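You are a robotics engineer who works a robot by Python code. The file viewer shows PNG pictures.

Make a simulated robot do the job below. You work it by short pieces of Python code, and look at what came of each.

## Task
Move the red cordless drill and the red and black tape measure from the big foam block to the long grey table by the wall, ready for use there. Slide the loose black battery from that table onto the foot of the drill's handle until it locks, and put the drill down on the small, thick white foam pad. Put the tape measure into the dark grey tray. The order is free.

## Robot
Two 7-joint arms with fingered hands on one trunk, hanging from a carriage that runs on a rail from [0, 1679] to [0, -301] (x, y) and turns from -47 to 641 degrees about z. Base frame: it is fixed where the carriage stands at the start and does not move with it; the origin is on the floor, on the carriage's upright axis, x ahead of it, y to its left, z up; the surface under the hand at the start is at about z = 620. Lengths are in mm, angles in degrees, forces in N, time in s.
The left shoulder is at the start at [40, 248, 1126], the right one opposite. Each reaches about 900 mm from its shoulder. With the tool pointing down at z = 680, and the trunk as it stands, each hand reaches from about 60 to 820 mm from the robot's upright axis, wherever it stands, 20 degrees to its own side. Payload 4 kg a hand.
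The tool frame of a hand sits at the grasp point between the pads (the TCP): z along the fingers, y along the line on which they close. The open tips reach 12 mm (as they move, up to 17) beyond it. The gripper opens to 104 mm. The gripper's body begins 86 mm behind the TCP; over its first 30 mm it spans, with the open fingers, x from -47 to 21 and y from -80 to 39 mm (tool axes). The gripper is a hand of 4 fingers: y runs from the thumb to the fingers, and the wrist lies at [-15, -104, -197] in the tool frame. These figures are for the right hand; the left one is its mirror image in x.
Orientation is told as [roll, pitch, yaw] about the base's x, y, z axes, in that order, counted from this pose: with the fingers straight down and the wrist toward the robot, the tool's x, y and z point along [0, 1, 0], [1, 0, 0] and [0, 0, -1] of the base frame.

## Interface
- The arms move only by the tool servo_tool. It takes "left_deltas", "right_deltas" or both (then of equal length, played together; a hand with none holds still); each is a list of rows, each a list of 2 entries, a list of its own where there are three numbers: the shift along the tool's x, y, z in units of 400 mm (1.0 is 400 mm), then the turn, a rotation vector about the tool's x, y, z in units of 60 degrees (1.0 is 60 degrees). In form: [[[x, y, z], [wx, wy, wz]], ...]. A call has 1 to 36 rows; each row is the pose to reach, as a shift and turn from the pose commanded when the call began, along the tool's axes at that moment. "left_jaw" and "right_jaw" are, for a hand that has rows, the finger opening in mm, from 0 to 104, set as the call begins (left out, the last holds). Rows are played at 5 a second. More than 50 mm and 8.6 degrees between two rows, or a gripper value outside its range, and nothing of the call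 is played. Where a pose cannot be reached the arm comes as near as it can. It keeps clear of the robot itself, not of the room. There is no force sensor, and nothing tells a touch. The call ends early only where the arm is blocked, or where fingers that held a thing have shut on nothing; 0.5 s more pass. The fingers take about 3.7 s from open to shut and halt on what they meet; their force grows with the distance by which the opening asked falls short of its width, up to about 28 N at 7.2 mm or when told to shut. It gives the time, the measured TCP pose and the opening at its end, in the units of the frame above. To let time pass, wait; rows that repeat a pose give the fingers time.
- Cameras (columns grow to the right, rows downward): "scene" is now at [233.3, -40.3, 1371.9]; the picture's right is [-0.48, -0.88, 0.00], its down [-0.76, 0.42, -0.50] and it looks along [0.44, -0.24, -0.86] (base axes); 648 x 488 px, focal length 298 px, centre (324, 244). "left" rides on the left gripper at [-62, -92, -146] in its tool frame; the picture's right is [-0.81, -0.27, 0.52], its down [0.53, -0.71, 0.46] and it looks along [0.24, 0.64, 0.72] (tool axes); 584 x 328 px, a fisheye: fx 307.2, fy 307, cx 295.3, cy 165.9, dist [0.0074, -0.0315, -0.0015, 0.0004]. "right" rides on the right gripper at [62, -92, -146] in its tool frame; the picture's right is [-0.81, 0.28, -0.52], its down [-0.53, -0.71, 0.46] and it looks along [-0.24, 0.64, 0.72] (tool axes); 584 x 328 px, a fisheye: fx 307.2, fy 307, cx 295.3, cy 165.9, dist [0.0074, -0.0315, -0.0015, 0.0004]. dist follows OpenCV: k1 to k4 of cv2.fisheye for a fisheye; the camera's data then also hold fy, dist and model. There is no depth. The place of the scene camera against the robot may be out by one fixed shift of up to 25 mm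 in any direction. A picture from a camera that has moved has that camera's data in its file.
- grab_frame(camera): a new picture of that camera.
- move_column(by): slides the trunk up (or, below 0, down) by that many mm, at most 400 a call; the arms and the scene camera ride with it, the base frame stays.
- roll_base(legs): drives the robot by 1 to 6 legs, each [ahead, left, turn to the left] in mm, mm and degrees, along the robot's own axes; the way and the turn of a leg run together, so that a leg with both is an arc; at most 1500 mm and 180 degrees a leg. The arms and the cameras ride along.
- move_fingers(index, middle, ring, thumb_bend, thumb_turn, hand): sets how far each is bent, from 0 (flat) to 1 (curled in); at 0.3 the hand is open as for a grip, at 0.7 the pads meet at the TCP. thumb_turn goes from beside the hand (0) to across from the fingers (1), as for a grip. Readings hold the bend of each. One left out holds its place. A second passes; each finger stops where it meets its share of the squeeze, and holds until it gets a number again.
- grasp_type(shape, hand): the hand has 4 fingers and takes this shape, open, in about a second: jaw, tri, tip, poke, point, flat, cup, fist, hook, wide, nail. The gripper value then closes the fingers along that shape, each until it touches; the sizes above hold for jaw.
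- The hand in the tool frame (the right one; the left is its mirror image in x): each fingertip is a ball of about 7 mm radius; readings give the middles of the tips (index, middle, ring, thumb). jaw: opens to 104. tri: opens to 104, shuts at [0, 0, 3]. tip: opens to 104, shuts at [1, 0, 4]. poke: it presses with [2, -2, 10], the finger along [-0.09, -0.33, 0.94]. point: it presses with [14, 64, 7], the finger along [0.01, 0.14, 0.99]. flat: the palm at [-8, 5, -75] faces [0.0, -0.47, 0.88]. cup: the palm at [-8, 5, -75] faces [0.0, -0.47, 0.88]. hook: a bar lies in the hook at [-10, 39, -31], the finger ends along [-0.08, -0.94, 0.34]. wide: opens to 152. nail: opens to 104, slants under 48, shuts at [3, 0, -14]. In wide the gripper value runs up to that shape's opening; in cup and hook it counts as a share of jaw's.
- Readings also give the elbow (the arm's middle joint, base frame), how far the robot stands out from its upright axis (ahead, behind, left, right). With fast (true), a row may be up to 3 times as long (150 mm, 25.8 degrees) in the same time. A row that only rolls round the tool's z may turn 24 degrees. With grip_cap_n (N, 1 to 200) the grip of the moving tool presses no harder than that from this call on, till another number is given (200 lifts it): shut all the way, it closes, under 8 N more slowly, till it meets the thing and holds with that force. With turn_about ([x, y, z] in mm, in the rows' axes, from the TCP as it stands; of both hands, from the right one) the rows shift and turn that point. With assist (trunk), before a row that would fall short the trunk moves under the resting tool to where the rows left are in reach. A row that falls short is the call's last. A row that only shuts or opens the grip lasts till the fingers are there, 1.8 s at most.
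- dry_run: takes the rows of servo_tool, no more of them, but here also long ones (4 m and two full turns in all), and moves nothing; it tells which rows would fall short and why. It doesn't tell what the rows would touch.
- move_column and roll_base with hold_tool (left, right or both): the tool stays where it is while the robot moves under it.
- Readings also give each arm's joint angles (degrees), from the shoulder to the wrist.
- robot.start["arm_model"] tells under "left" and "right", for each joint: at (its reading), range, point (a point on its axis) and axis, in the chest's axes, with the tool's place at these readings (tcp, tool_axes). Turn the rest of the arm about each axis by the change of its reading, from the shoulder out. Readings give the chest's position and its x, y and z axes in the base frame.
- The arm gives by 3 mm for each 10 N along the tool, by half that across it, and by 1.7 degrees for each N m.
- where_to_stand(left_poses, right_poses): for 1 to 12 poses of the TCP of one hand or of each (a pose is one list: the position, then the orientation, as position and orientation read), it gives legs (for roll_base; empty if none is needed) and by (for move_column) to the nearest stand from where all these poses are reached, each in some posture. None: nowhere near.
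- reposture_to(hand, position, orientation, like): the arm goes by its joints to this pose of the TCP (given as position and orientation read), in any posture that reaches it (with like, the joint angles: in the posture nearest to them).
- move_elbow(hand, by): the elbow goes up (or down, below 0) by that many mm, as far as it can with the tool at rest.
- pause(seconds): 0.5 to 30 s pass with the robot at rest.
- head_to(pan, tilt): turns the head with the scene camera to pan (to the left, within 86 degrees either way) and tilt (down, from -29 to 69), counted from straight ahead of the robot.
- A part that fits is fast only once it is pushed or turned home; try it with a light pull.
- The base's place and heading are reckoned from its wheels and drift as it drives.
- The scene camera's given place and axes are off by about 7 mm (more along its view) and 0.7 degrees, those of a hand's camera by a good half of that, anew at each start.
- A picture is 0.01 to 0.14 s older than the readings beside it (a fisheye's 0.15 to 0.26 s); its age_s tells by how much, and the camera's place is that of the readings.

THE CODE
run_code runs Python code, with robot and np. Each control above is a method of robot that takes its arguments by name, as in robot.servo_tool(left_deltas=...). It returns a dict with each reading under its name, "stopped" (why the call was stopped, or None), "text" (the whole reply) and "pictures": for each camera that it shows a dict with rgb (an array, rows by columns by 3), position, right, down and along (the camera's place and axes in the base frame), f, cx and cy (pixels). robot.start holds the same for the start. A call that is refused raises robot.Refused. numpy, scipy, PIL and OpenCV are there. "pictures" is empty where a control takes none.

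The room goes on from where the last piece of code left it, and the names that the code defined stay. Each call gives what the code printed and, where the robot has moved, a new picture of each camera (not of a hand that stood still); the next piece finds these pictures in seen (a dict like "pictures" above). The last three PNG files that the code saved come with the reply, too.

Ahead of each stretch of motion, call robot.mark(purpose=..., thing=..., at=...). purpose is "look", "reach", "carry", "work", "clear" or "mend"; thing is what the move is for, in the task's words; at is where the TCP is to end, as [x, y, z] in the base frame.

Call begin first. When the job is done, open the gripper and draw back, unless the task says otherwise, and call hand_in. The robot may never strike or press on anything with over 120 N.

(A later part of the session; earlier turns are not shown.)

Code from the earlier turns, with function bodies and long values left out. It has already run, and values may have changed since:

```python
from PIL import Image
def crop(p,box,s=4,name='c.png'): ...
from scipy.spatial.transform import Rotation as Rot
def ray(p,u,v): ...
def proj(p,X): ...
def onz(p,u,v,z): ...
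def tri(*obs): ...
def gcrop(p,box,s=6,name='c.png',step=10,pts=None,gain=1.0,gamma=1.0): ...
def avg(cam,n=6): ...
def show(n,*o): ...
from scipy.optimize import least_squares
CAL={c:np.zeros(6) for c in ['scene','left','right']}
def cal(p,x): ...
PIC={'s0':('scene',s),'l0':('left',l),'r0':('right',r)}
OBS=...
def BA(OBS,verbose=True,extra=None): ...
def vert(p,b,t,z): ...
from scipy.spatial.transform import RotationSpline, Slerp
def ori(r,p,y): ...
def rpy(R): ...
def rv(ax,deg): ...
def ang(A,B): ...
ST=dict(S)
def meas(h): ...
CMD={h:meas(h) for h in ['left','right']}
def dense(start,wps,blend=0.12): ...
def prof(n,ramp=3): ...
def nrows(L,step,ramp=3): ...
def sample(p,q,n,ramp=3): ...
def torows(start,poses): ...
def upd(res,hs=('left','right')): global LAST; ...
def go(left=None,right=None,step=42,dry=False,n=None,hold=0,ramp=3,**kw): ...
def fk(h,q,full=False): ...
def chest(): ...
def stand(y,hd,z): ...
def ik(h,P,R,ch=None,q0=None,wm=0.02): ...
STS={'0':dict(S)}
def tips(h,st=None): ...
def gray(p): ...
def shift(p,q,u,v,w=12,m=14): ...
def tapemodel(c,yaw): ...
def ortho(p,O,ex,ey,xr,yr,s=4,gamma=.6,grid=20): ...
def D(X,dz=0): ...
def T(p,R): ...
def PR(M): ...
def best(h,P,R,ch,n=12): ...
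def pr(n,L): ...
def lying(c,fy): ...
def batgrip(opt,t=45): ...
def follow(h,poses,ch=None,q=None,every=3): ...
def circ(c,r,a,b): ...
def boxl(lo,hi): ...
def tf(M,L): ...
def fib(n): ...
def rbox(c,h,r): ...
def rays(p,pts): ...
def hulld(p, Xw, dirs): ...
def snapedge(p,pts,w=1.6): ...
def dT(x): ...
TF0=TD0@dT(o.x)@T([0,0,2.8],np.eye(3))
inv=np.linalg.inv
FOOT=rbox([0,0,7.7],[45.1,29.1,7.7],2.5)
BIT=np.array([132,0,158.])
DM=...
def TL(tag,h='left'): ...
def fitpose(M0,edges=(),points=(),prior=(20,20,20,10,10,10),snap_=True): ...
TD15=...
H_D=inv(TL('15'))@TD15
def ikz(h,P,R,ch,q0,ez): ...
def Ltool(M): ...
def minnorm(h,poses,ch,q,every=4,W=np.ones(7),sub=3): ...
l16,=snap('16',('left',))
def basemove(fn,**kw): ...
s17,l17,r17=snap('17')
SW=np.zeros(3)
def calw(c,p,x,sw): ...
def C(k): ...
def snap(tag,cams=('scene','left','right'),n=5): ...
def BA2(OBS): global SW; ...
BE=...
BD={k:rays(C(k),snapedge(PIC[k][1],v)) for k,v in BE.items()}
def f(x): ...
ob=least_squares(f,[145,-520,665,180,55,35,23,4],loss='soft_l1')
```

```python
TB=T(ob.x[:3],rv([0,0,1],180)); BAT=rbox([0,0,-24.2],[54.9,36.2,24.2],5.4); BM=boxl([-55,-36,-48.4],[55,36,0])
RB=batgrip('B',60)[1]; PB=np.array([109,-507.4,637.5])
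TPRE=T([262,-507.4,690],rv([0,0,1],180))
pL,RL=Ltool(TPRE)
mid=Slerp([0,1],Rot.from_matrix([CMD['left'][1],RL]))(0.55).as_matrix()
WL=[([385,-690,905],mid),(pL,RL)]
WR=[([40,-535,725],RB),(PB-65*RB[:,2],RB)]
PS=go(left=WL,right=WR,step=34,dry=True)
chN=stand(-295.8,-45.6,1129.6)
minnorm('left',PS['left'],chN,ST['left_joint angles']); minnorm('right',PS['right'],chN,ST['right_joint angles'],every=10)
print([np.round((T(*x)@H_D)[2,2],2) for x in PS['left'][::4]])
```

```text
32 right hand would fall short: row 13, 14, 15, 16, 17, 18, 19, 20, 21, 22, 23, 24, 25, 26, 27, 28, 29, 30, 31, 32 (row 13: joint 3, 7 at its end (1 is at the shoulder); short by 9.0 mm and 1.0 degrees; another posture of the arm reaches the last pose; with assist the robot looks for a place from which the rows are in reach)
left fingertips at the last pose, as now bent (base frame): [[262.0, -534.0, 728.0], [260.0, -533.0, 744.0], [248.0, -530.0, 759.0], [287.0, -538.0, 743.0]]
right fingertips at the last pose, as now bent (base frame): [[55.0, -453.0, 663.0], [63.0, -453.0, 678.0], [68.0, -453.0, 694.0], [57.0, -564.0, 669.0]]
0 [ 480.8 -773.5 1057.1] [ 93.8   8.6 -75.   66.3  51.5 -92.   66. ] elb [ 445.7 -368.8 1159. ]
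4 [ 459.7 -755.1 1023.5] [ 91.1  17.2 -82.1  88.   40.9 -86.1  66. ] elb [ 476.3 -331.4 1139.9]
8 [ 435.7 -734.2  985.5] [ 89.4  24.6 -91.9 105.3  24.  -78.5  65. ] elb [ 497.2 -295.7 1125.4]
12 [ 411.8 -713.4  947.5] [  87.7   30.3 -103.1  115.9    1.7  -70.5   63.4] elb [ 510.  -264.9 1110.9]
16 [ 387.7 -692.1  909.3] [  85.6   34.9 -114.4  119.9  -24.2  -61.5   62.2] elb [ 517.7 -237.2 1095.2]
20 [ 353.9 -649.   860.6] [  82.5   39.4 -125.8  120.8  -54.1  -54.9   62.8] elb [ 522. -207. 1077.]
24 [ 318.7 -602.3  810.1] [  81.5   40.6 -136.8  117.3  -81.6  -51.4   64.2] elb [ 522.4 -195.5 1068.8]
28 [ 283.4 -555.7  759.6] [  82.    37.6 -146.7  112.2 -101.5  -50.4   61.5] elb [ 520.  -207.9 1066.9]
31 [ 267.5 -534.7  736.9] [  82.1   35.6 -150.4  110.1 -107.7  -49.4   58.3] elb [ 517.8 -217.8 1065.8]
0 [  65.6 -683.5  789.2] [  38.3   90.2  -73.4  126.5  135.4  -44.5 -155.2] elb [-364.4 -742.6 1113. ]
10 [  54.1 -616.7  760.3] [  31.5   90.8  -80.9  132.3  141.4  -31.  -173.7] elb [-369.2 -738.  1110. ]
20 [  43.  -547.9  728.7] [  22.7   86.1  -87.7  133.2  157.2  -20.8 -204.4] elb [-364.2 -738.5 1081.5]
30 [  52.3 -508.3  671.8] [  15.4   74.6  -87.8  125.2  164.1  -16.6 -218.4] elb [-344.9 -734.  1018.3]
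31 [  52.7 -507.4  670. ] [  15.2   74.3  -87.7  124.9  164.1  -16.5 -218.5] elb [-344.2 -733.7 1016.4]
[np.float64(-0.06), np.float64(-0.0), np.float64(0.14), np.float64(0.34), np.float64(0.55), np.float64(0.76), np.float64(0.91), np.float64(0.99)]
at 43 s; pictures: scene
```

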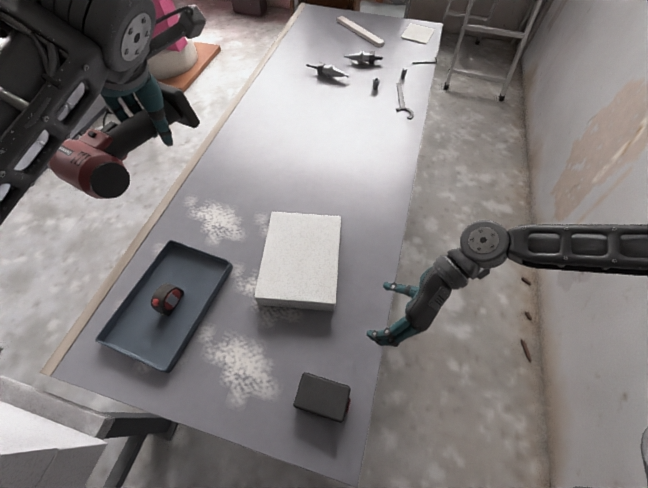

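```python
for nm,P in [('now',None),('pre',PB-65*RB[:,2]),('grasp',PB),('end',PB+[125,0,0])]:
    pose=CMD['right'] if P is None else (P,RB)
    for ez in (860,900,950,1000):
        print(nm,ez,ikz('right',*pose,chN,np.array([10,60,-60,120,100,-30,-140.]),ez),'|',ikz('right',*pose,chN,np.array([10,60,-60,120,-70,30,30.]),ez)[:2])
```

```text
now 860 (array([ -20.6,   30.1,   14.4,  126.3,   90.5,  -96.8, -132.6]), 0.0, array([-319.2, -566.9,  860. ])) | (array([-20.6,  30.1,  14.4, 126.2, -89.5,  96.8,  47.4]), 0.0)
now 900 (array([ -23.9,   41.8,   11.2,  126.3,   97.2,  -85.6, -133.4]), 0.0, array([-355.3, -603.6,  900. ])) | (array([-23.9,  41.8,  11.2, 126.2, -82.8,  85.6,  46.6]), 0.0)
now 950 (array([ -27.1,   54.2,    8.2,  126.3,  104.6,  -74.1, -135.6]), 0.0, array([-379.6, -643. ,  950. ])) | (array([-27. ,  54.2,   8.1, 126.2, -75.4,  74.1,  44.4]), 0.0)
now 1000 (array([ -29.8,   65.5,    5.7,  126.3,  112.2,  -64.1, -139.2]), 0.0, array([-388.5, -677.8, 1000. ])) | (array([-29.8,  65.5,   5.7, 126.2, -67.8,  64.1,  40.8]), 0.0)
pre 860 (array([ -49.7,   10.4,    4.3,  124.9,   78.6,  -79. , -172. ]), 0.8, array([-349.2, -381.3,  900.1])) | (array([ -44.1,  -18.4,   18. ,  124.8, -118.6,  104.7,   -1.5]), 0.2)
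pre 900 (array([ -49.9,   11.7,    3.8,  124.9,   79.4,  -77.7, -172. ]), 0.0, array([-354. , -386.3,  901.8])) | (array([ -49.8,    9.8,    4.6,  124.9, -101.6,   79.4,    7.6]), 0.0)
pre 950 (array([ -46.5,   46.3,  -13.9,  124.9,   99.6,  -45.3, -171.7]), 0.0, array([-415.5, -554.6,  950. ])) | (array([-46.5,  46.3, -13.9, 124.9, -80.4,  45.3,   8.3]), 0.0)
pre 1000 (array([ -45. ,   50. ,  -16.6,  125.1,  101.9,  -41.8, -172. ]), 1.3, array([-415. , -574.1,  956.5])) | (array([-16. ,  70.9, -53.6, 124.9, -44.7,  21.2, -14.1]), 0.0)
grasp 860 (array([ -40.3,    2.4,    0.6,  116.6,   70.1,  -81. , -172. ]), 0.0, array([-289.7, -374.5,  862.6])) | (array([ -40.1,   -2.9,    3.4,  116.6, -113.2,   85.6,    6.2]), 0.0)
grasp 900 (array([ -30.9,   41.8,  -26.2,  116.6,   94.8,  -43.8, -166.5]), 0.0, array([-370.2, -567.1,  900. ])) | (array([-30.9,  41.8, -26.2, 116.6, -85.2,  43.8,  13.4]), 0.0)
grasp 950 (array([ -15.9,   55.3,  -46.6,  116.7,  110.2,  -28.6, -172. ]), 0.4, array([-355.8, -650.7,  928.7])) | (array([  2.3,  61.4, -68.3, 116.6, -50.3,  19.5,  -5.3]), 0.0)
grasp 1000 (array([ -14.7,   56. ,  -48.1,  116.9,  110.8,  -27.8, -172. ]), 1.4, array([-354.3, -655.2,  930.6])) | (array([  54.4,   57.2, -128.5,  116.6,   45.7,   18.2,  -87. ]), 0.0)
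end 860 (array([   1. ,   38.2,  -52.6,  106.6,   91.5,  -33.4, -149.9]), 0.0, array([-263. , -641.8,  860. ])) | (array([  1. ,  38.2, -52.6, 106.6, -88.4,  33.4,  30.1]), 0.0)
end 900 (array([  21.5,   45.4,  -77.8,  106.6,  110.9,  -18. , -156.9]), 0.0, array([-231.4, -714.5,  900. ])) | (array([ 21.5,  45.4, -77.8, 106.6, -69.1,  18. ,  23.1]), 0.0)
end 950 (array([  33.2,   46.2,  -91.7,  106.7,  131.9,  -11.4, -172. ]), 0.5, array([-207.4, -743.1,  922.5])) | (array([  46.7,   44.5, -107.9,  106.6,   10.8,    8.3,  -44.2]), 0.0)
end 1000 (array([  33.8,   46.2,  -92.3,  106.8,  132.2,  -11.1, -172. ]), 1.3, array([-206.2, -744.5,  923.9])) | (array([  66.5,   35.5, -132.7,  106.6,   73.4,   20.4,  -94.4]), 0.0)
at 43 s; pictures: none, as the robot has not moved
```

```python
Pre=np.array([35,-520,715.])
qT=ikz('right',Pre,RB,chN,np.array([-25,65,-42,125,-57,28,-5.]),1020); print(qT)
q0=np.array(ST['right_joint angles'])
for a in np.linspace(0,1,9):
    p,R,pts=fk('right',q0*(1-a)+qT[0]*a,True); print(chN[1]@p+chN[0],'cam',chN[1]@(p+R@[62,-92,-146])+chN[0],'elb',chN[1]@pts[3]+chN[0])
d=dense((Pre,RB),[(PB-55*RB[:,2],RB),(PB,RB),(PB+[130,0,0],RB)]); minnorm('right',sample(d[0],d[1],24),chN,qT[0])
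```

```text
(array([-52.3,  65.5, -11.7, 132.6, -63.2,  32.6,   2.1]), 0.0, array([-423.3, -636.8, 1020. ]))
[  66.5 -686.5  789.9] cam [ -78.5 -781.7  849.5] elb [-363.9 -743.  1112.5]
[  64.6 -707.9  739.2] cam [ -81.2 -772.8  829.5] elb [-357.7 -746.5 1095.6]
[  78.5 -725.3  717. ] cam [ -76.6 -758.1  809.2] elb [-355.5 -744.9 1076.2]
[ 100.9 -727.5  717.3] cam [ -67.5 -738.7  789. ] elb [-357.8 -737.8 1056.6]
[ 121.  -709.9  731.6] cam [ -57.8 -715.3  771.8] elb [-364.6 -725.4 1038.7]
[ 129.4 -673.2  748.9] cam [ -53.  -688.3  759.3] elb [-375.4 -708.1 1024.4]
[ 119.9 -622.5  757.4] cam [ -59.5 -659.3  749.9] elb [-389.5 -686.8 1015.7]
[  89.2 -567.1  747.1] cam [ -82.2 -632.1  741.4] elb [-405.9 -662.6 1013.9]
[  35. -520.  715.] cam [-122.4 -612.   734.3] elb [-423.3 -636.8 1020. ]
0 [  36.4 -519.3  712.4] [-51.2  65.1 -12.7 132.2 -63.7  32.7   2.4] elb [-422.4 -635.8 1016.6]
4 [  55.  -511.   678.6] [-40.3  58.7 -23.3 126.2 -70.2  34.3   5.3] elb [-409.  -620.3  974.9]
8 [  87.2 -507.4  650.1] [-30.6  51.8 -30.7 120.  -76.4  36.1   9.6] elb [-384.7 -608.5  932.9]
12 [ 128.9 -507.4  637.8] [-22.1  46.  -35.9 115.5 -82.3  37.4  15.8] elb [-353.8 -605.4  899.5]
16 [ 173.8 -507.4  637.5] [-14.6  40.8 -39.8 112.3 -88.1  38.5  22.9] elb [-319.8 -606.   873.5]
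20 [ 218.8 -507.4  637.5] [ -8.   35.2 -42.7 108.2 -92.7  39.9  28.4] elb [-282.1 -605.6  852. ]
23 [ 239.  -507.4  637.5] [ -5.2  32.6 -43.8 106.  -94.4  40.5  30.3] elb [-264.2 -605.1  843.9]
at 43 s; pictures: none, as the robot has not moved
```

```python
Pre=np.array([10,-540,760.])
qT=ikz('right',Pre,RB,chN,np.array([-10,80,-52,125,-50,28,-5.]),1080); print(qT)
HB=np.array([[x,y,z] for x in(-47,24) for y in(-68,74) for z in(-60,11)])
for a in np.linspace(0,1,9):
    p,R,pts=fk('right',q0*(1-a)+qT[0]*a,True); W=(p+HB@R.T)@chN[1].T+chN[0]; print(chN[1]@p+chN[0],'xmax',W[:,0].max().round(),'zmin',W[:,2].min().round())
```

```text
(array([  81.2,   99.6, -147. ,  138.8,  -32.7,   26.9,  -20.3]), 0.1, array([-408.8, -694.5, 1109.8]))
[  66.5 -686.5  789.9] xmax 109.0 zmin 765.0
[  41.4 -717.1  744.9] xmax 92.0 zmin 708.0
[  27.5 -744.9  723.6] xmax 87.0 zmin 677.0
[  25.9 -759.2  720.2] xmax 91.0 zmin 667.0
[  33.2 -753.3  727.8] xmax 101.0 zmin 673.0
[  42.6 -724.4  740.1] xmax 108.0 zmin 690.0
[  46.4 -674.5  752. ] xmax 104.0 zmin 709.0
[  37.1 -609.7  759.5] xmax 83.0 zmin 725.0
[  10.1 -540.   760. ] xmax 43.0 zmin 734.0
at 43 s; pictures: none, as the robot has not moved
```

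```python
for Pre,ez in ((np.array([10,-555,750.]),1050),(np.array([10,-555,750.]),1075)):
  qT=ikz('right',Pre,RB,chN,np.array([-52,65,-12,132,-63,33,2.]),ez); print(qT)
  for a in np.linspace(0,1,9):
    p,R,pts=fk('right',q0*(1-a)+qT[0]*a,True); W=(p+HB@R.T)@chN[1].T+chN[0]; print(chN[1]@p+chN[0],'xmax',W[:,0].max().round(),'zmin',W[:,2].min().round())
```

```text
(array([-66. ,  52. ,  12.9, 135.6, -68.1,  51.2,   7.6]), 0.5, array([-450.8, -561.8, 1023.1]))
[  66.5 -686.5  789.9] xmax 109.0 zmin 765.0
[  87.3 -708.   750.1] xmax 138.0 zmin 712.0
[ 123.3 -723.7  746.5] xmax 183.0 zmin 701.0
[ 157.2 -724.9  771.3] xmax 221.0 zmin 729.0
[ 174.3 -709.4  809.5] xmax 233.0 zmin 778.0
[ 168.6 -677.4  841.3] xmax 215.0 zmin 813.0
[ 141.6 -632.6  846.9] xmax 176.0 zmin 816.0
[  92.6 -586.1  814.2] xmax 122.0 zmin 785.0
[  10.4 -555.1  749.8] xmax 43.0 zmin 723.0
(array([-66. ,  52.5,  12.7, 135.6, -67.8,  50.8,   7.4]), 1.0, array([-450.6, -564.5, 1024.1]))
[  66.5 -686.5  789.9] xmax 109.0 zmin 765.0
[  86.7 -708.2  749.9] xmax 137.0 zmin 712.0
[ 122.1 -724.1  745.9] xmax 182.0 zmin 701.0
[ 155.8 -725.5  770.1] xmax 220.0 zmin 728.0
[ 173.  -710.   807.7] xmax 232.0 zmin 776.0
[ 167.7 -678.   839.3] xmax 215.0 zmin 811.0
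[ 141.1 -633.1  845.1] xmax 176.0 zmin 814.0
[  92.4 -586.5  813.1] xmax 122.0 zmin 784.0
[  10.7 -555.3  749.6] xmax 44.0 zmin 723.0
at 43 s; pictures: none, as the robot has not moved
```

```python
WR=[([20,-650,790],CMD['right'][1])]
PS=go(left=WL,right=WR,step=34,dry=True)
assert True
res=robot.dry_run(left_deltas=torows(CMD['left'],PS['left']),right_deltas=torows(CMD['right'],PS['right']))
if 'every row' in res['text']:
    robot.mark(purpose='carry',thing='red cordless drill',at=pL.round().tolist())
    go(left=WL,right=WR,step=34)
    s18,l18,r18=snap('18'); print(ST['left_fingertips'],shift(l16,l18,185,280,18,20),shift(l16,l18,380,205,18,20))
    gcrop(l18,(200,0,500,250),4,'a.png',gamma=.5,pts=tf(TL('18')@H_D,DM)+tf(TB,BM))
    gcrop(s18,(200,330,380,470),6,'b.png',gamma=.6,pts=tf(TL('18')@H_D,DM)+tf(TB,BM))
```

```text
32 every row is in reach
left fingertips at the last pose, as now bent (base frame): [[262.0, -534.0, 728.0], [260.0, -533.0, 744.0], [248.0, -530.0, 759.0], [287.0, -538.0, 743.0]]
right fingertips at the last pose, as now bent (base frame): [[18.0, -596.0, 783.0], [31.0, -596.0, 795.0], [40.0, -596.0, 810.0], [25.0, -707.0, 788.0]]
t 49.8 stopped None chest [0.4, -296.0, 1129.5] [-1.4, -294.8, -45.6]
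left [270.2, -534.4, 737.7] [93.6, 17.4, 178.9] open 7.8 bend [0.73, 0.76, 0.72, 0.7, 1.0] q [67.2, 49.4, -129.0, 110.2, -130.2, -34.6, 70.9] elbow [515.4, -137.9, 1023.1] err [2.7 0.3 0.8] 0.44
right [20.6, -651.4, 790.1] [-44.9, 0.1, 91.3] open 95.0 bend [0.33, 0.33, 0.33, 0.34, 0.98] q [34.9, 99.0, -77.0, 133.5, 139.4, -40.7, -164.0] elbow [-383.2, -722.3, 1149.1] err [ 0.6 -1.4  0.1] 0.1
[[-5.6, 3.8, -4.1], [10.4, -5.4, -8.1], [28.7, 5.7, -5.4], [-2.6, -16.2, 6.2]] [-20.0, -20.0, 0.85] [14.8, 20.0, -0.12]
at 50 s; pictures: scene, right, left, a.png, b.png
```

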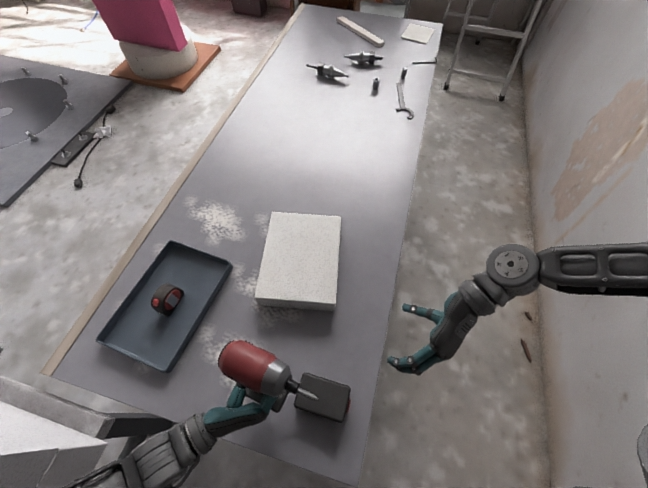

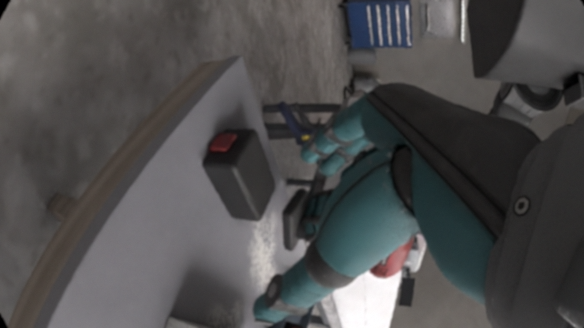

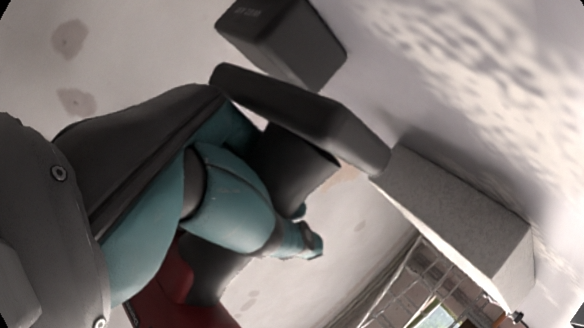

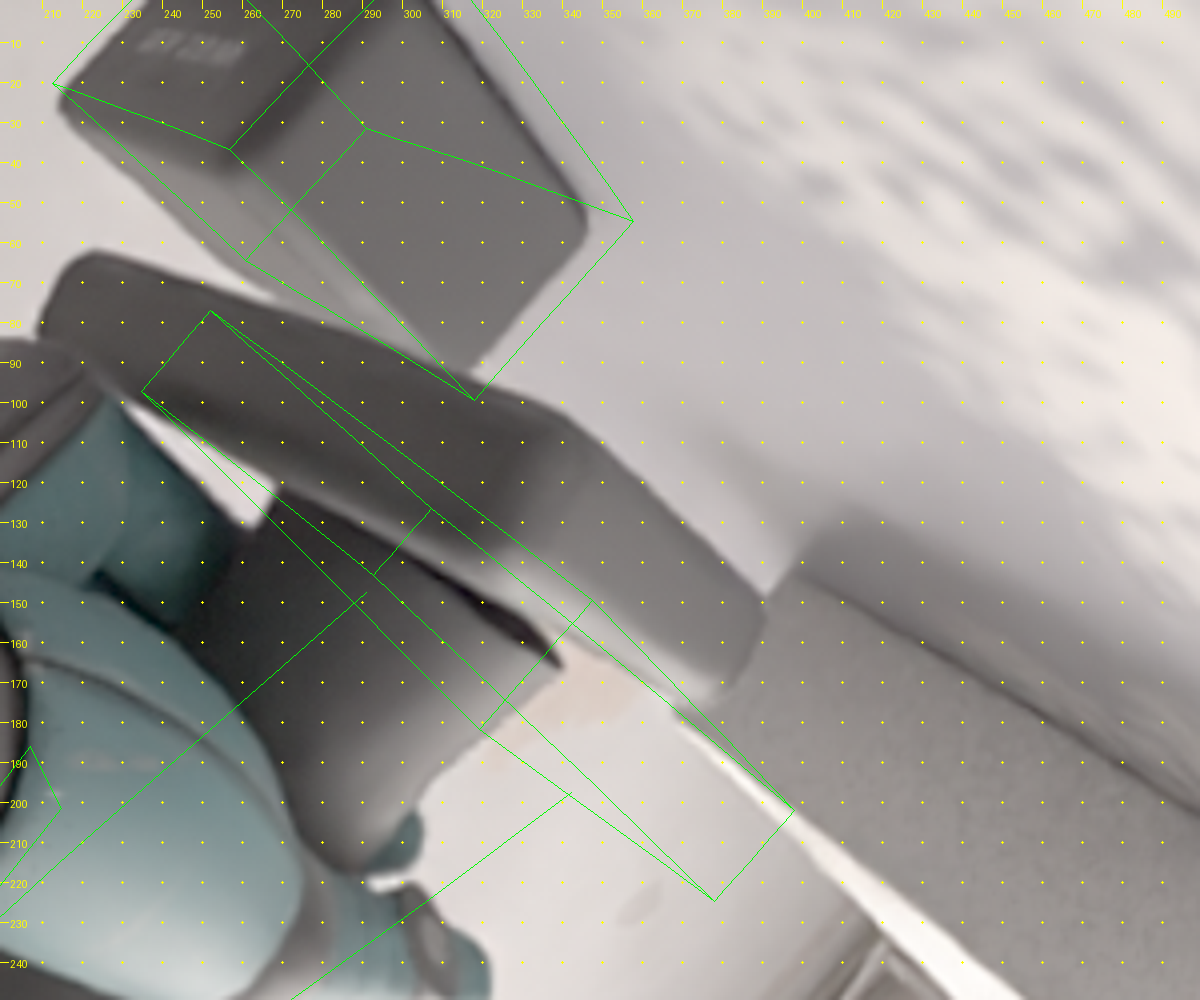

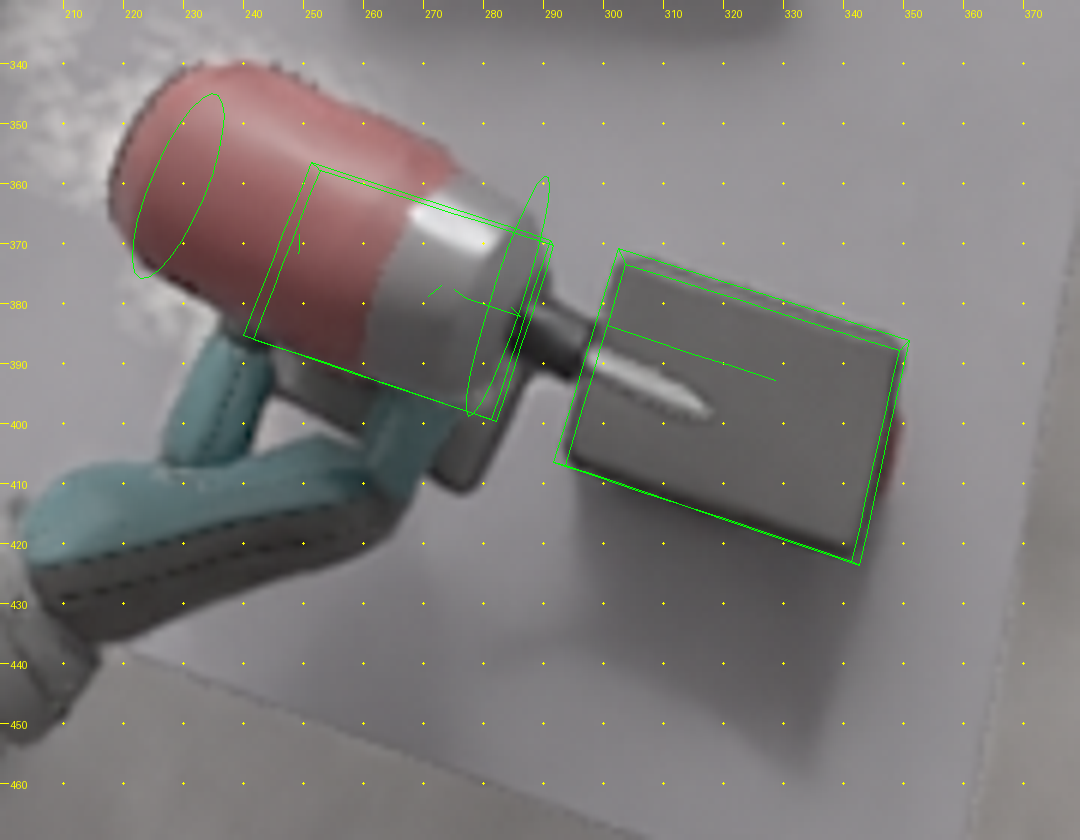

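```python
s19,l19,r19=snap('19',n=8)
print(shift(l18,l19,185,280,18,20),shift(l18,l19,380,160,18,20))
gcrop(l19,(110,0,420,328),4,'a.png',gamma=.45)
gcrop(r19,(190,115,430,290),5,'b.png',gamma=.5)
im=ortho(l19,np.array([144.6,-471.2,644.4]),np.array([-1,0,0.]),np.array([0,0,1.]),(-70,70),(-35,35),7,gamma=.45)
im2=ortho(C('s9'),np.array([144.6,-471.2,644.4]),np.array([-1,0,0.]),np.array([0,0,1.]),(-70,70),(-35,35),7,gamma=.45)
Image.fromarray(np.concatenate([im,im2],0)).save('c.png')
```

```text
[-0.0, 0.0, 1.0] [-0.0, 0.0, 1.0]
at 50 s; pictures: a.png, b.png, c.png
```

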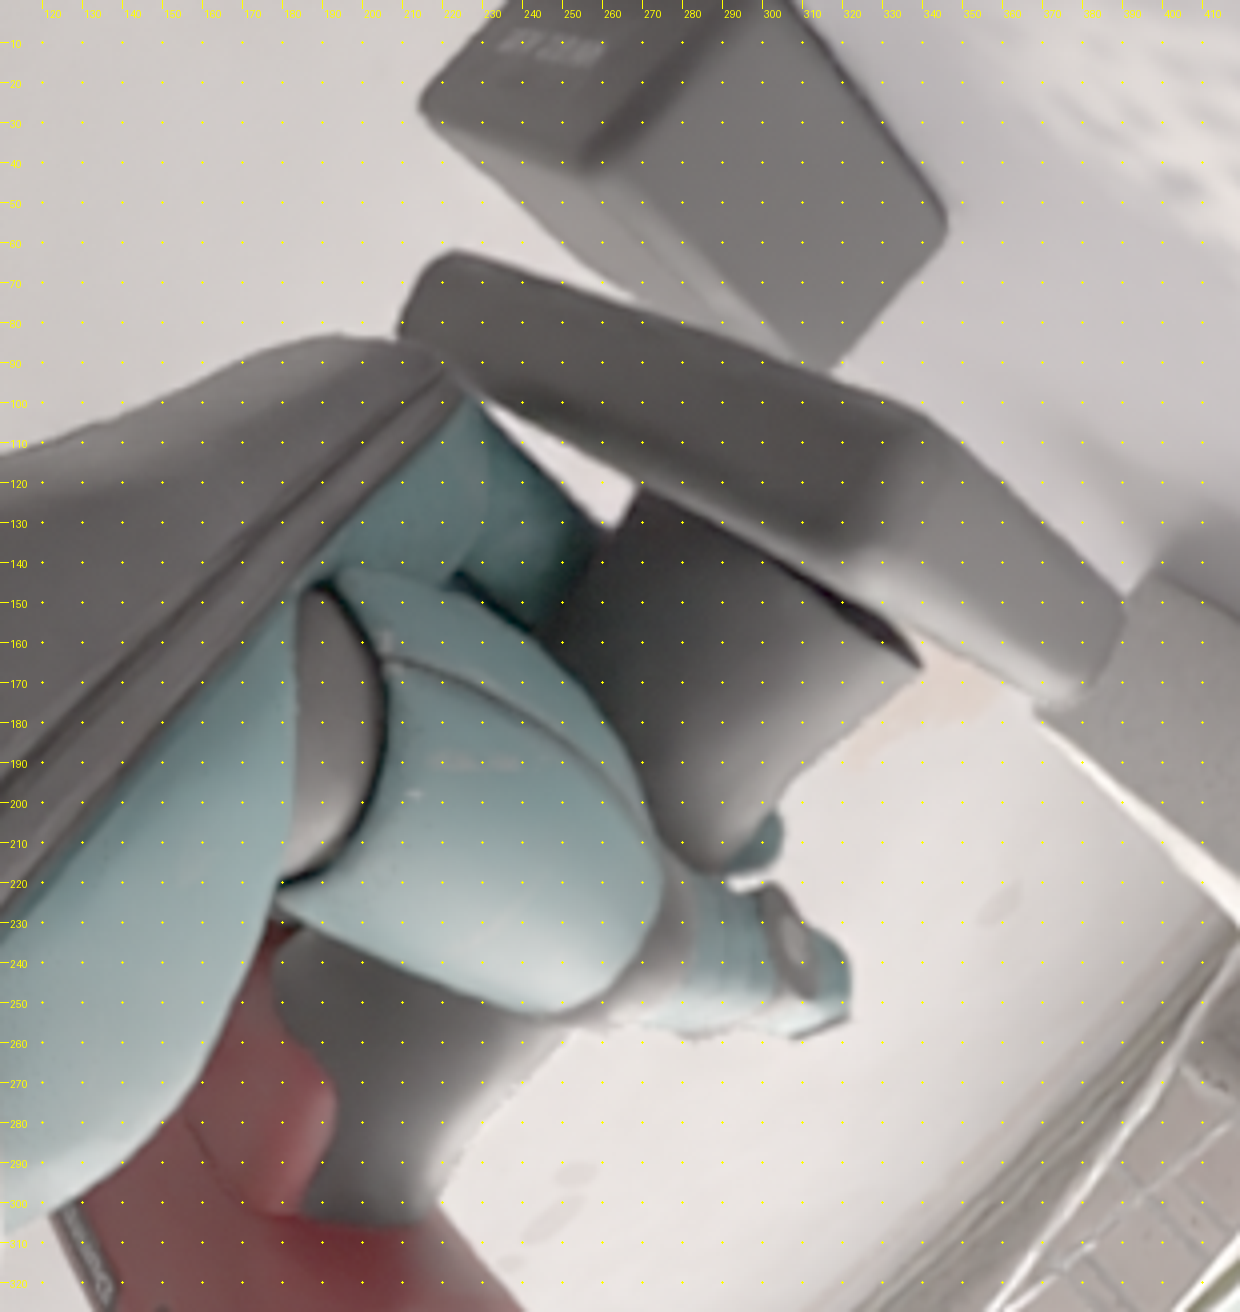

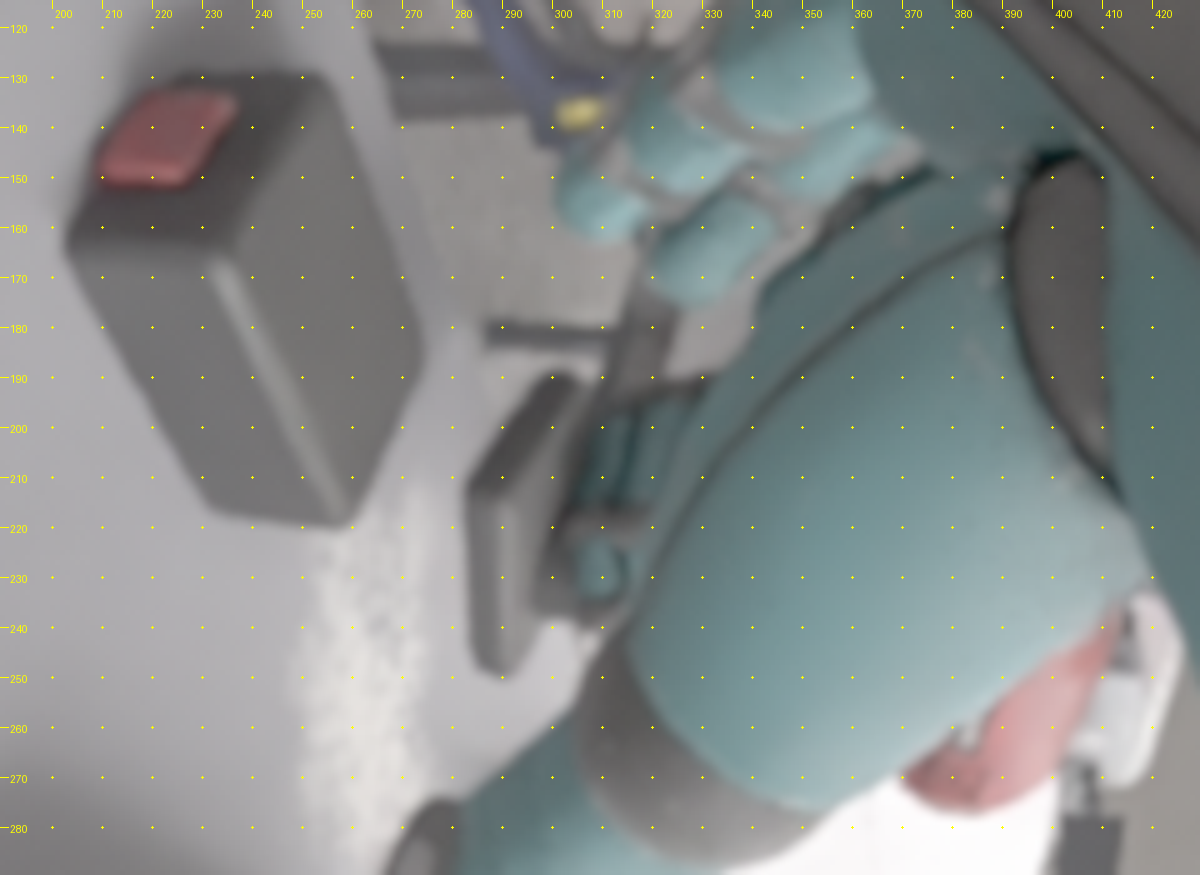

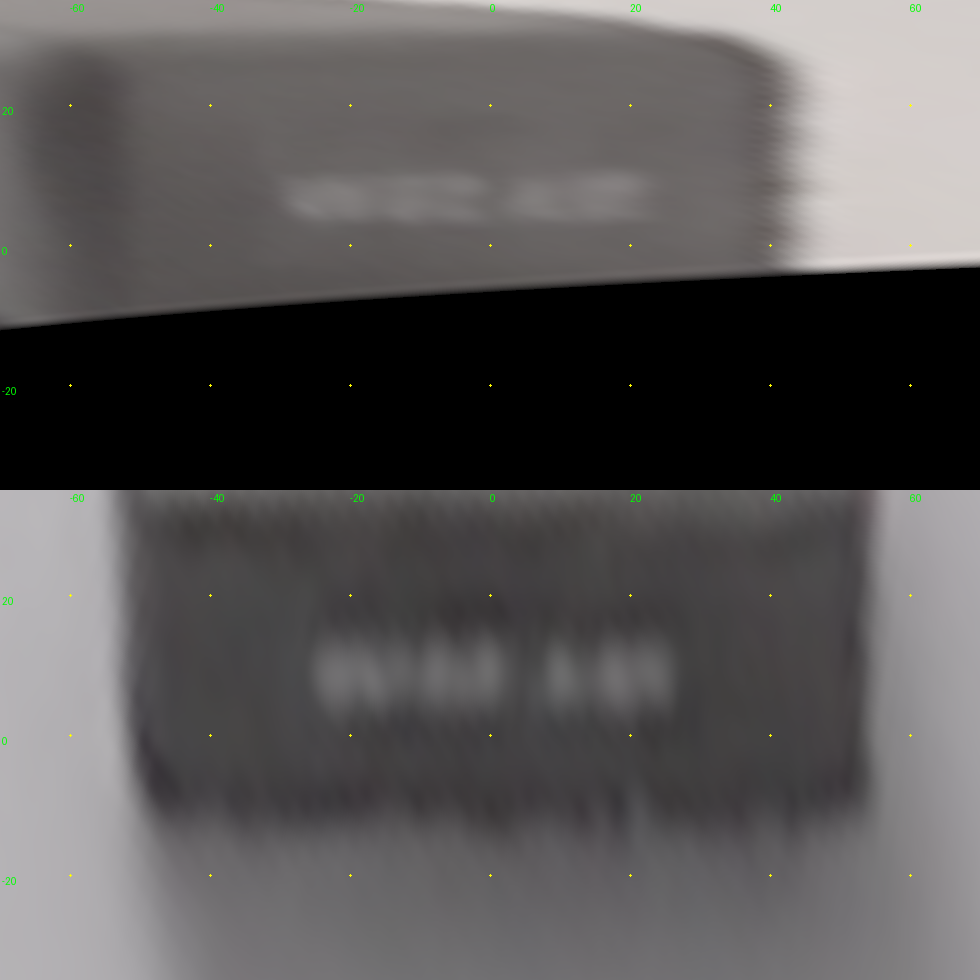

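```python
TD19=fitpose(TL('19')@H_D@dT(np.array([0,-20,-5,-8,-8,-5])),[('l19',FOOT,[(210,76),(215,66),(223,62),(240,68),(262,74),(322,95),(340,102.5),(360,120),(380,138),(390,149),(386,166),(345,159),(358,167),(240,106),(260,116)],1),
 ('r19',FOOT,[(283,215),(283,230),(284,246),(290,250.5),(294.5,245),(289,201),(297,191),(302,188.5)],1),
 ('s19',FOOT,[(272,409),(277,412),(281,406),(286,395),(247,397),(254,400.5)],1.5)],[('s19',BIT,(318,398.5),1)])
H_D=inv(TL('19'))@TD19; print(np.round(H_D,3).tolist()); print(TD19[:3,3],Rot.from_matrix(TD19[:3,:3]).as_euler('xyz',degrees=True),'tcp in drill',inv(H_D)[:3,3],'tips',tf(inv(TD19),[tips('left')])[0])
gcrop(s19,(200,330,380,470),6,'a.png',gamma=.6,pts=tf(TD19,DM)+tf(TB,BM))
lab=lambda p,M: ortho(p,tf(M,[[[22,-31,158]]])[0][0],M[:3,0],M[:3,2],(-35,35),(-15,15),14,gamma=.8,grid=100)
Image.fromarray(np.concatenate([lab(C('l10'),TF0),lab(C('l9'),TF0),lab(l19,TD19),lab(C('s17'),TL('17')@inv(TL('15'))@TD15)],0)).save('b.png')
gcrop(C('s9'),(475,300,565,385),12,'c.png',gamma=.5,pts=tf(TB,BM))
```

```text
dx [ 6.7  2.7 -2.2  0.7 -1.7 -3.1] sd [0.7 0.7 0.2 0.4 0.4 0.9] res [-0.6 -0.4 -0.3  0.5  0.3 -0.1 -0.1  0.1 -0.   0.3 -0.8 -0.8 -0.2  1.6
  1.1  0.6  0.4 -0.1  1.4  1.3 -0.4 -1.  -2.2  1.1  0.4  0.2 -0.2  1.1
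  0.7 -5.  -1.4]
[[0.468, -0.134, 0.874, -43.938], [0.88, 0.162, -0.446, 28.497], [-0.081, 0.978, 0.194, -48.393], [0.0, 0.0, 0.0, 1.0]]
[ 257.9 -488.6  684.4] [ -6.9 -10.2 172.5] tcp in drill [-8.5 36.8 60.5] tips [[ -7.4  34.2  53.1]
 [ -7.7  26.6  70.4]
 [ 10.4  28.6  82. ]
 [-24.4  40.6  66.6]]
at 50 s; pictures: a.png, b.png, c.png
```

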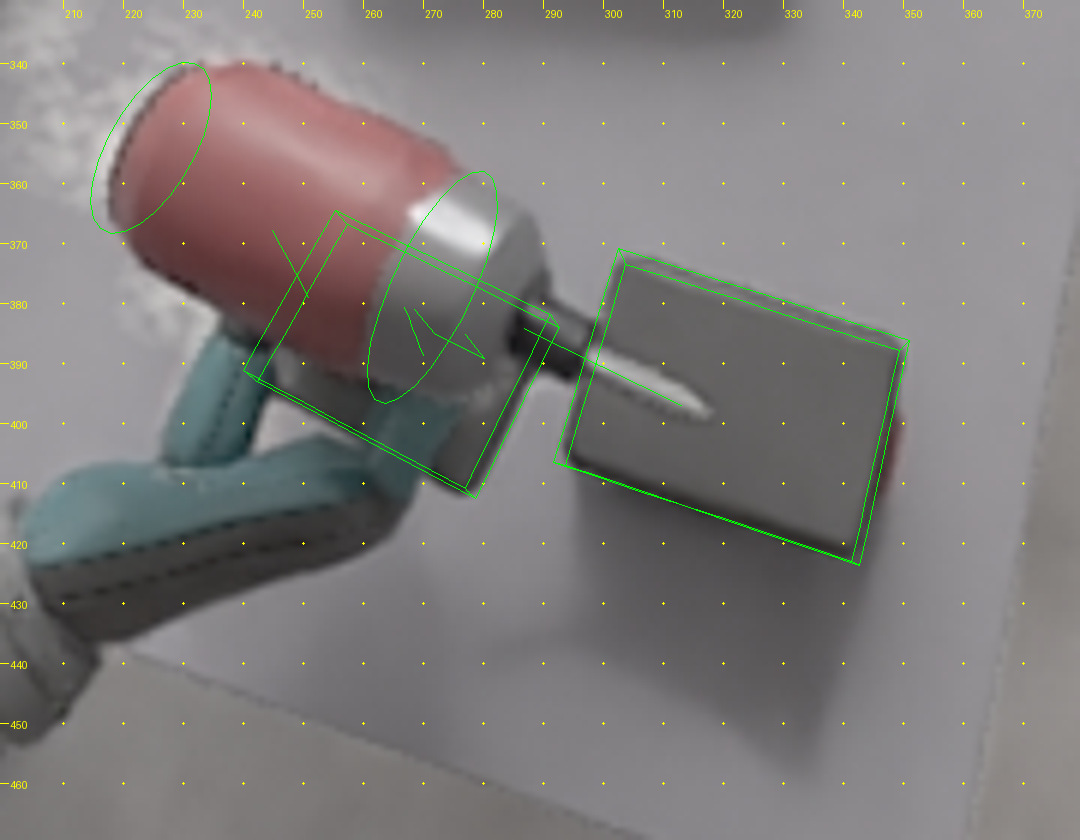

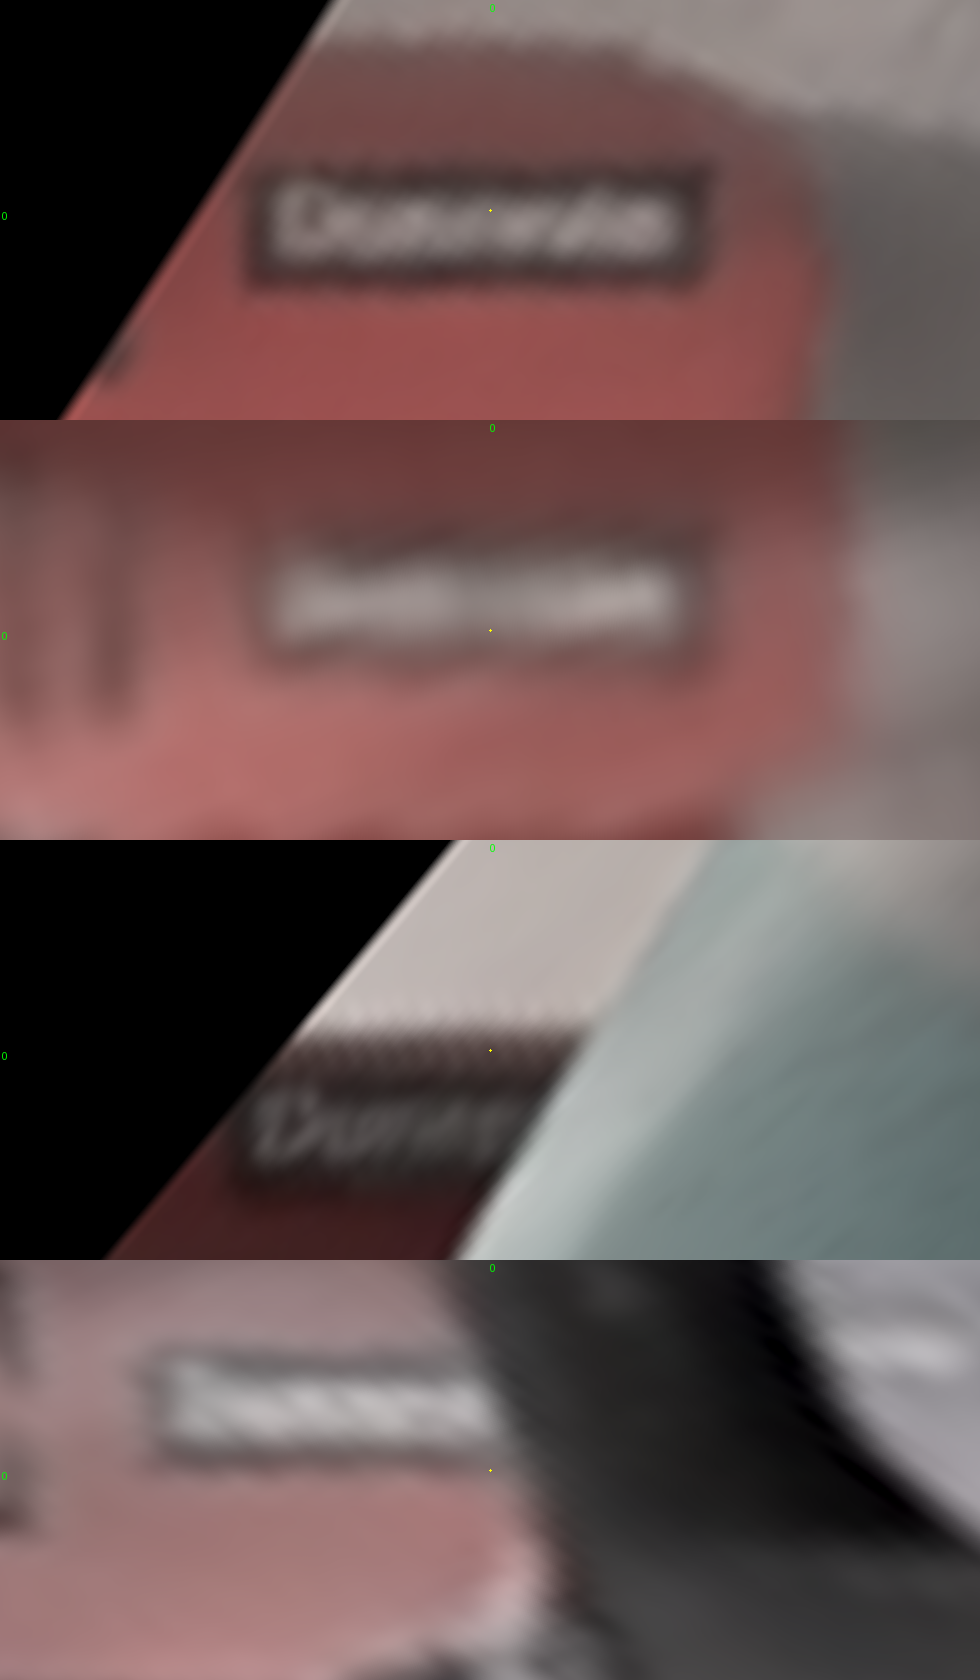

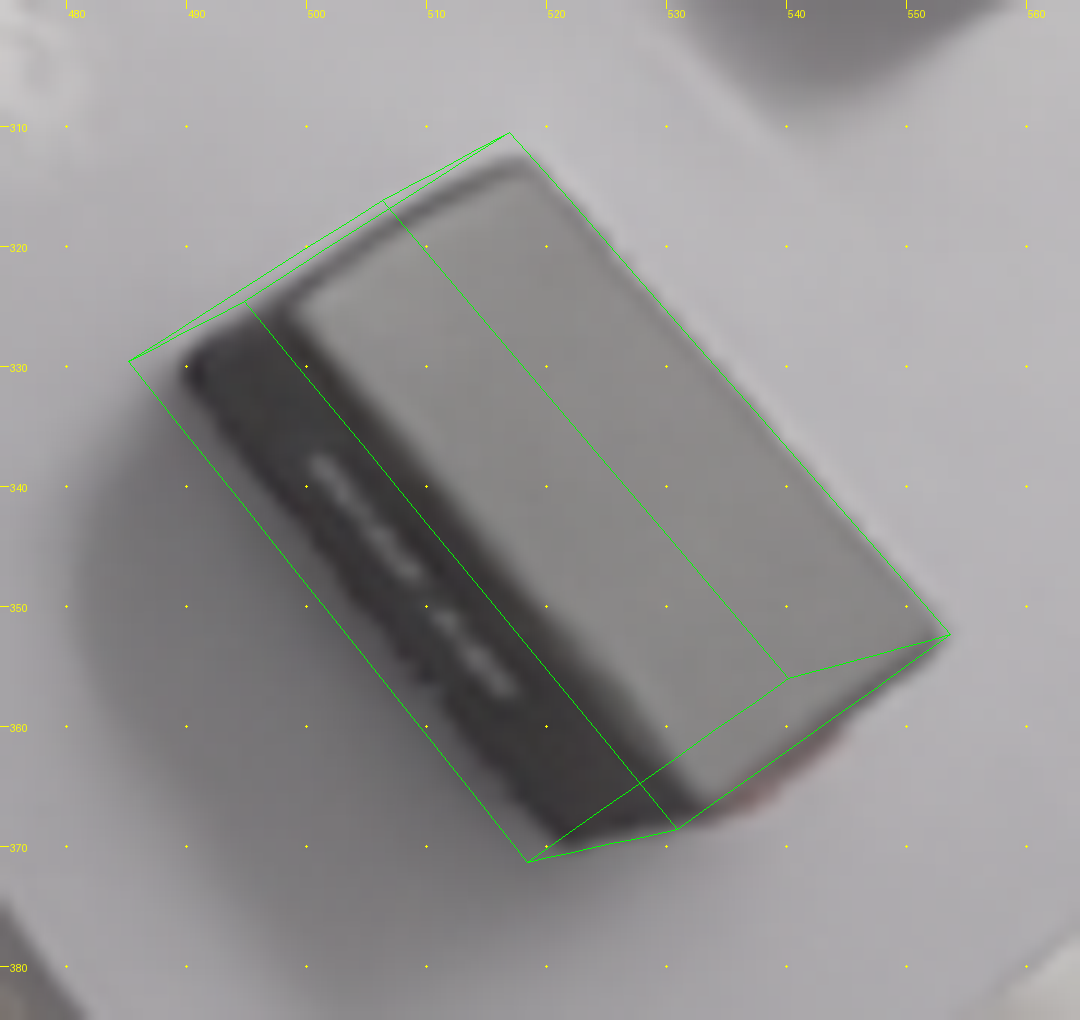

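```python
from PIL import ImageFont
lA=avg('left',20); PIC['l20']=('left',lA); l20=C('l20')
im=ortho(l20,np.array([148,-471.2,651]),np.array([-1,0,0.]),np.array([0,0,1.]),(-36,36),(-9,9),16,gamma=1,grid=1000).astype(float).mean(2)
def nrm(a): lo,hi=np.percentile(a,[20,99.8]); return np.clip((a-lo)/(hi-lo),0,1)*255
sAll=dict(C('s9')); sAll['rgb']=np.mean([PIC[k][1]['rgb'] for k in ('s0','s7','s8','s9','s10','s11','s12','s13')],0)
im2=ortho(sAll,np.array([144.6,-471.2,653]),np.array([-1,0,0.]),np.array([0,0,1.]),(-36,36),(-9,9),16,gamma=1,grid=1000).astype(float).mean(2)
out=np.concatenate([nrm(im),nrm(im)[::-1,::-1],nrm(im2),nrm(im2)[::-1,::-1]],0).astype(np.uint8)
Image.fromarray(out).resize((576,576),Image.LANCZOS).save('a.png')
a=gray(l20)[0:24,226:268]; Image.fromarray(nrm(np.clip(a,0,np.percentile(a[6:18,8:36],99.9))).astype(np.uint8)).resize((42*24,24*24),Image.BICUBIC).save('b.png')
```

```text
at 50 s; pictures: a.png, b.png
```

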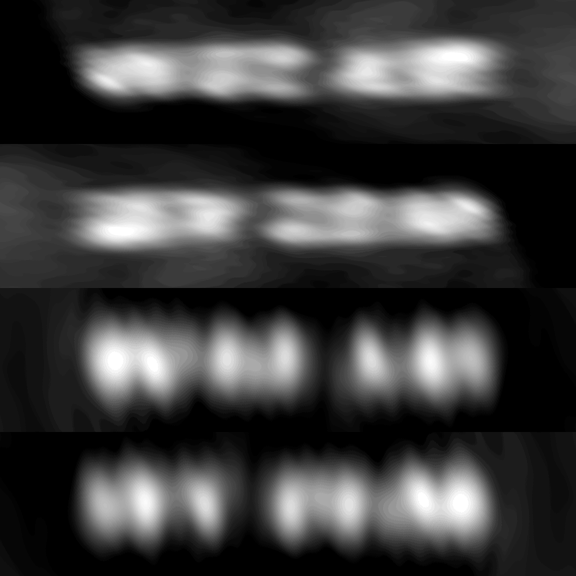

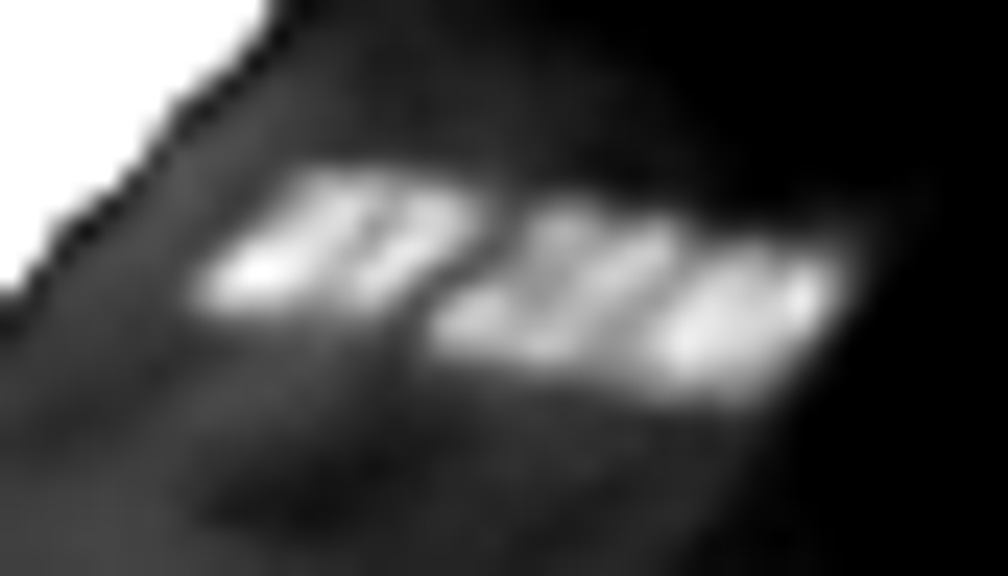

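```python
def st(a): a=a.astype(float); lo,hi=np.percentile(a[140:350,200:780],[1,99.9]); return np.clip((a-lo+5)/(hi-lo+15)*255,0,255).astype(np.uint8)
ims=[st(ortho(C(k),np.array([144.6,-543.6,644.4]),np.array([1,0,0.]),np.array([0,0,1.]),(-70,70),(-35,35),7,gamma=.6,grid=1000)) for k in ('r17','r19')]
Image.fromarray(np.concatenate(ims,0)).save('a.png')
ims=[ortho(C(k),np.array([x,-507.4,644.4]),np.array([0,-1,0.]),np.array([0,0,1.]),(-50,50),(-35,35),6,gamma=.5,grid=10) for k in ('r17','r19') for x in (89.6,85)]
Image.fromarray(np.concatenate([np.concatenate(ims[:2],1),np.concatenate(ims[2:],1)],0)).save('b.png')
gcrop(l20,(200,0,370,110),8,'c.png',gamma=.4)
```

```text
at 50 s; pictures: a.png, b.png, c.png
```

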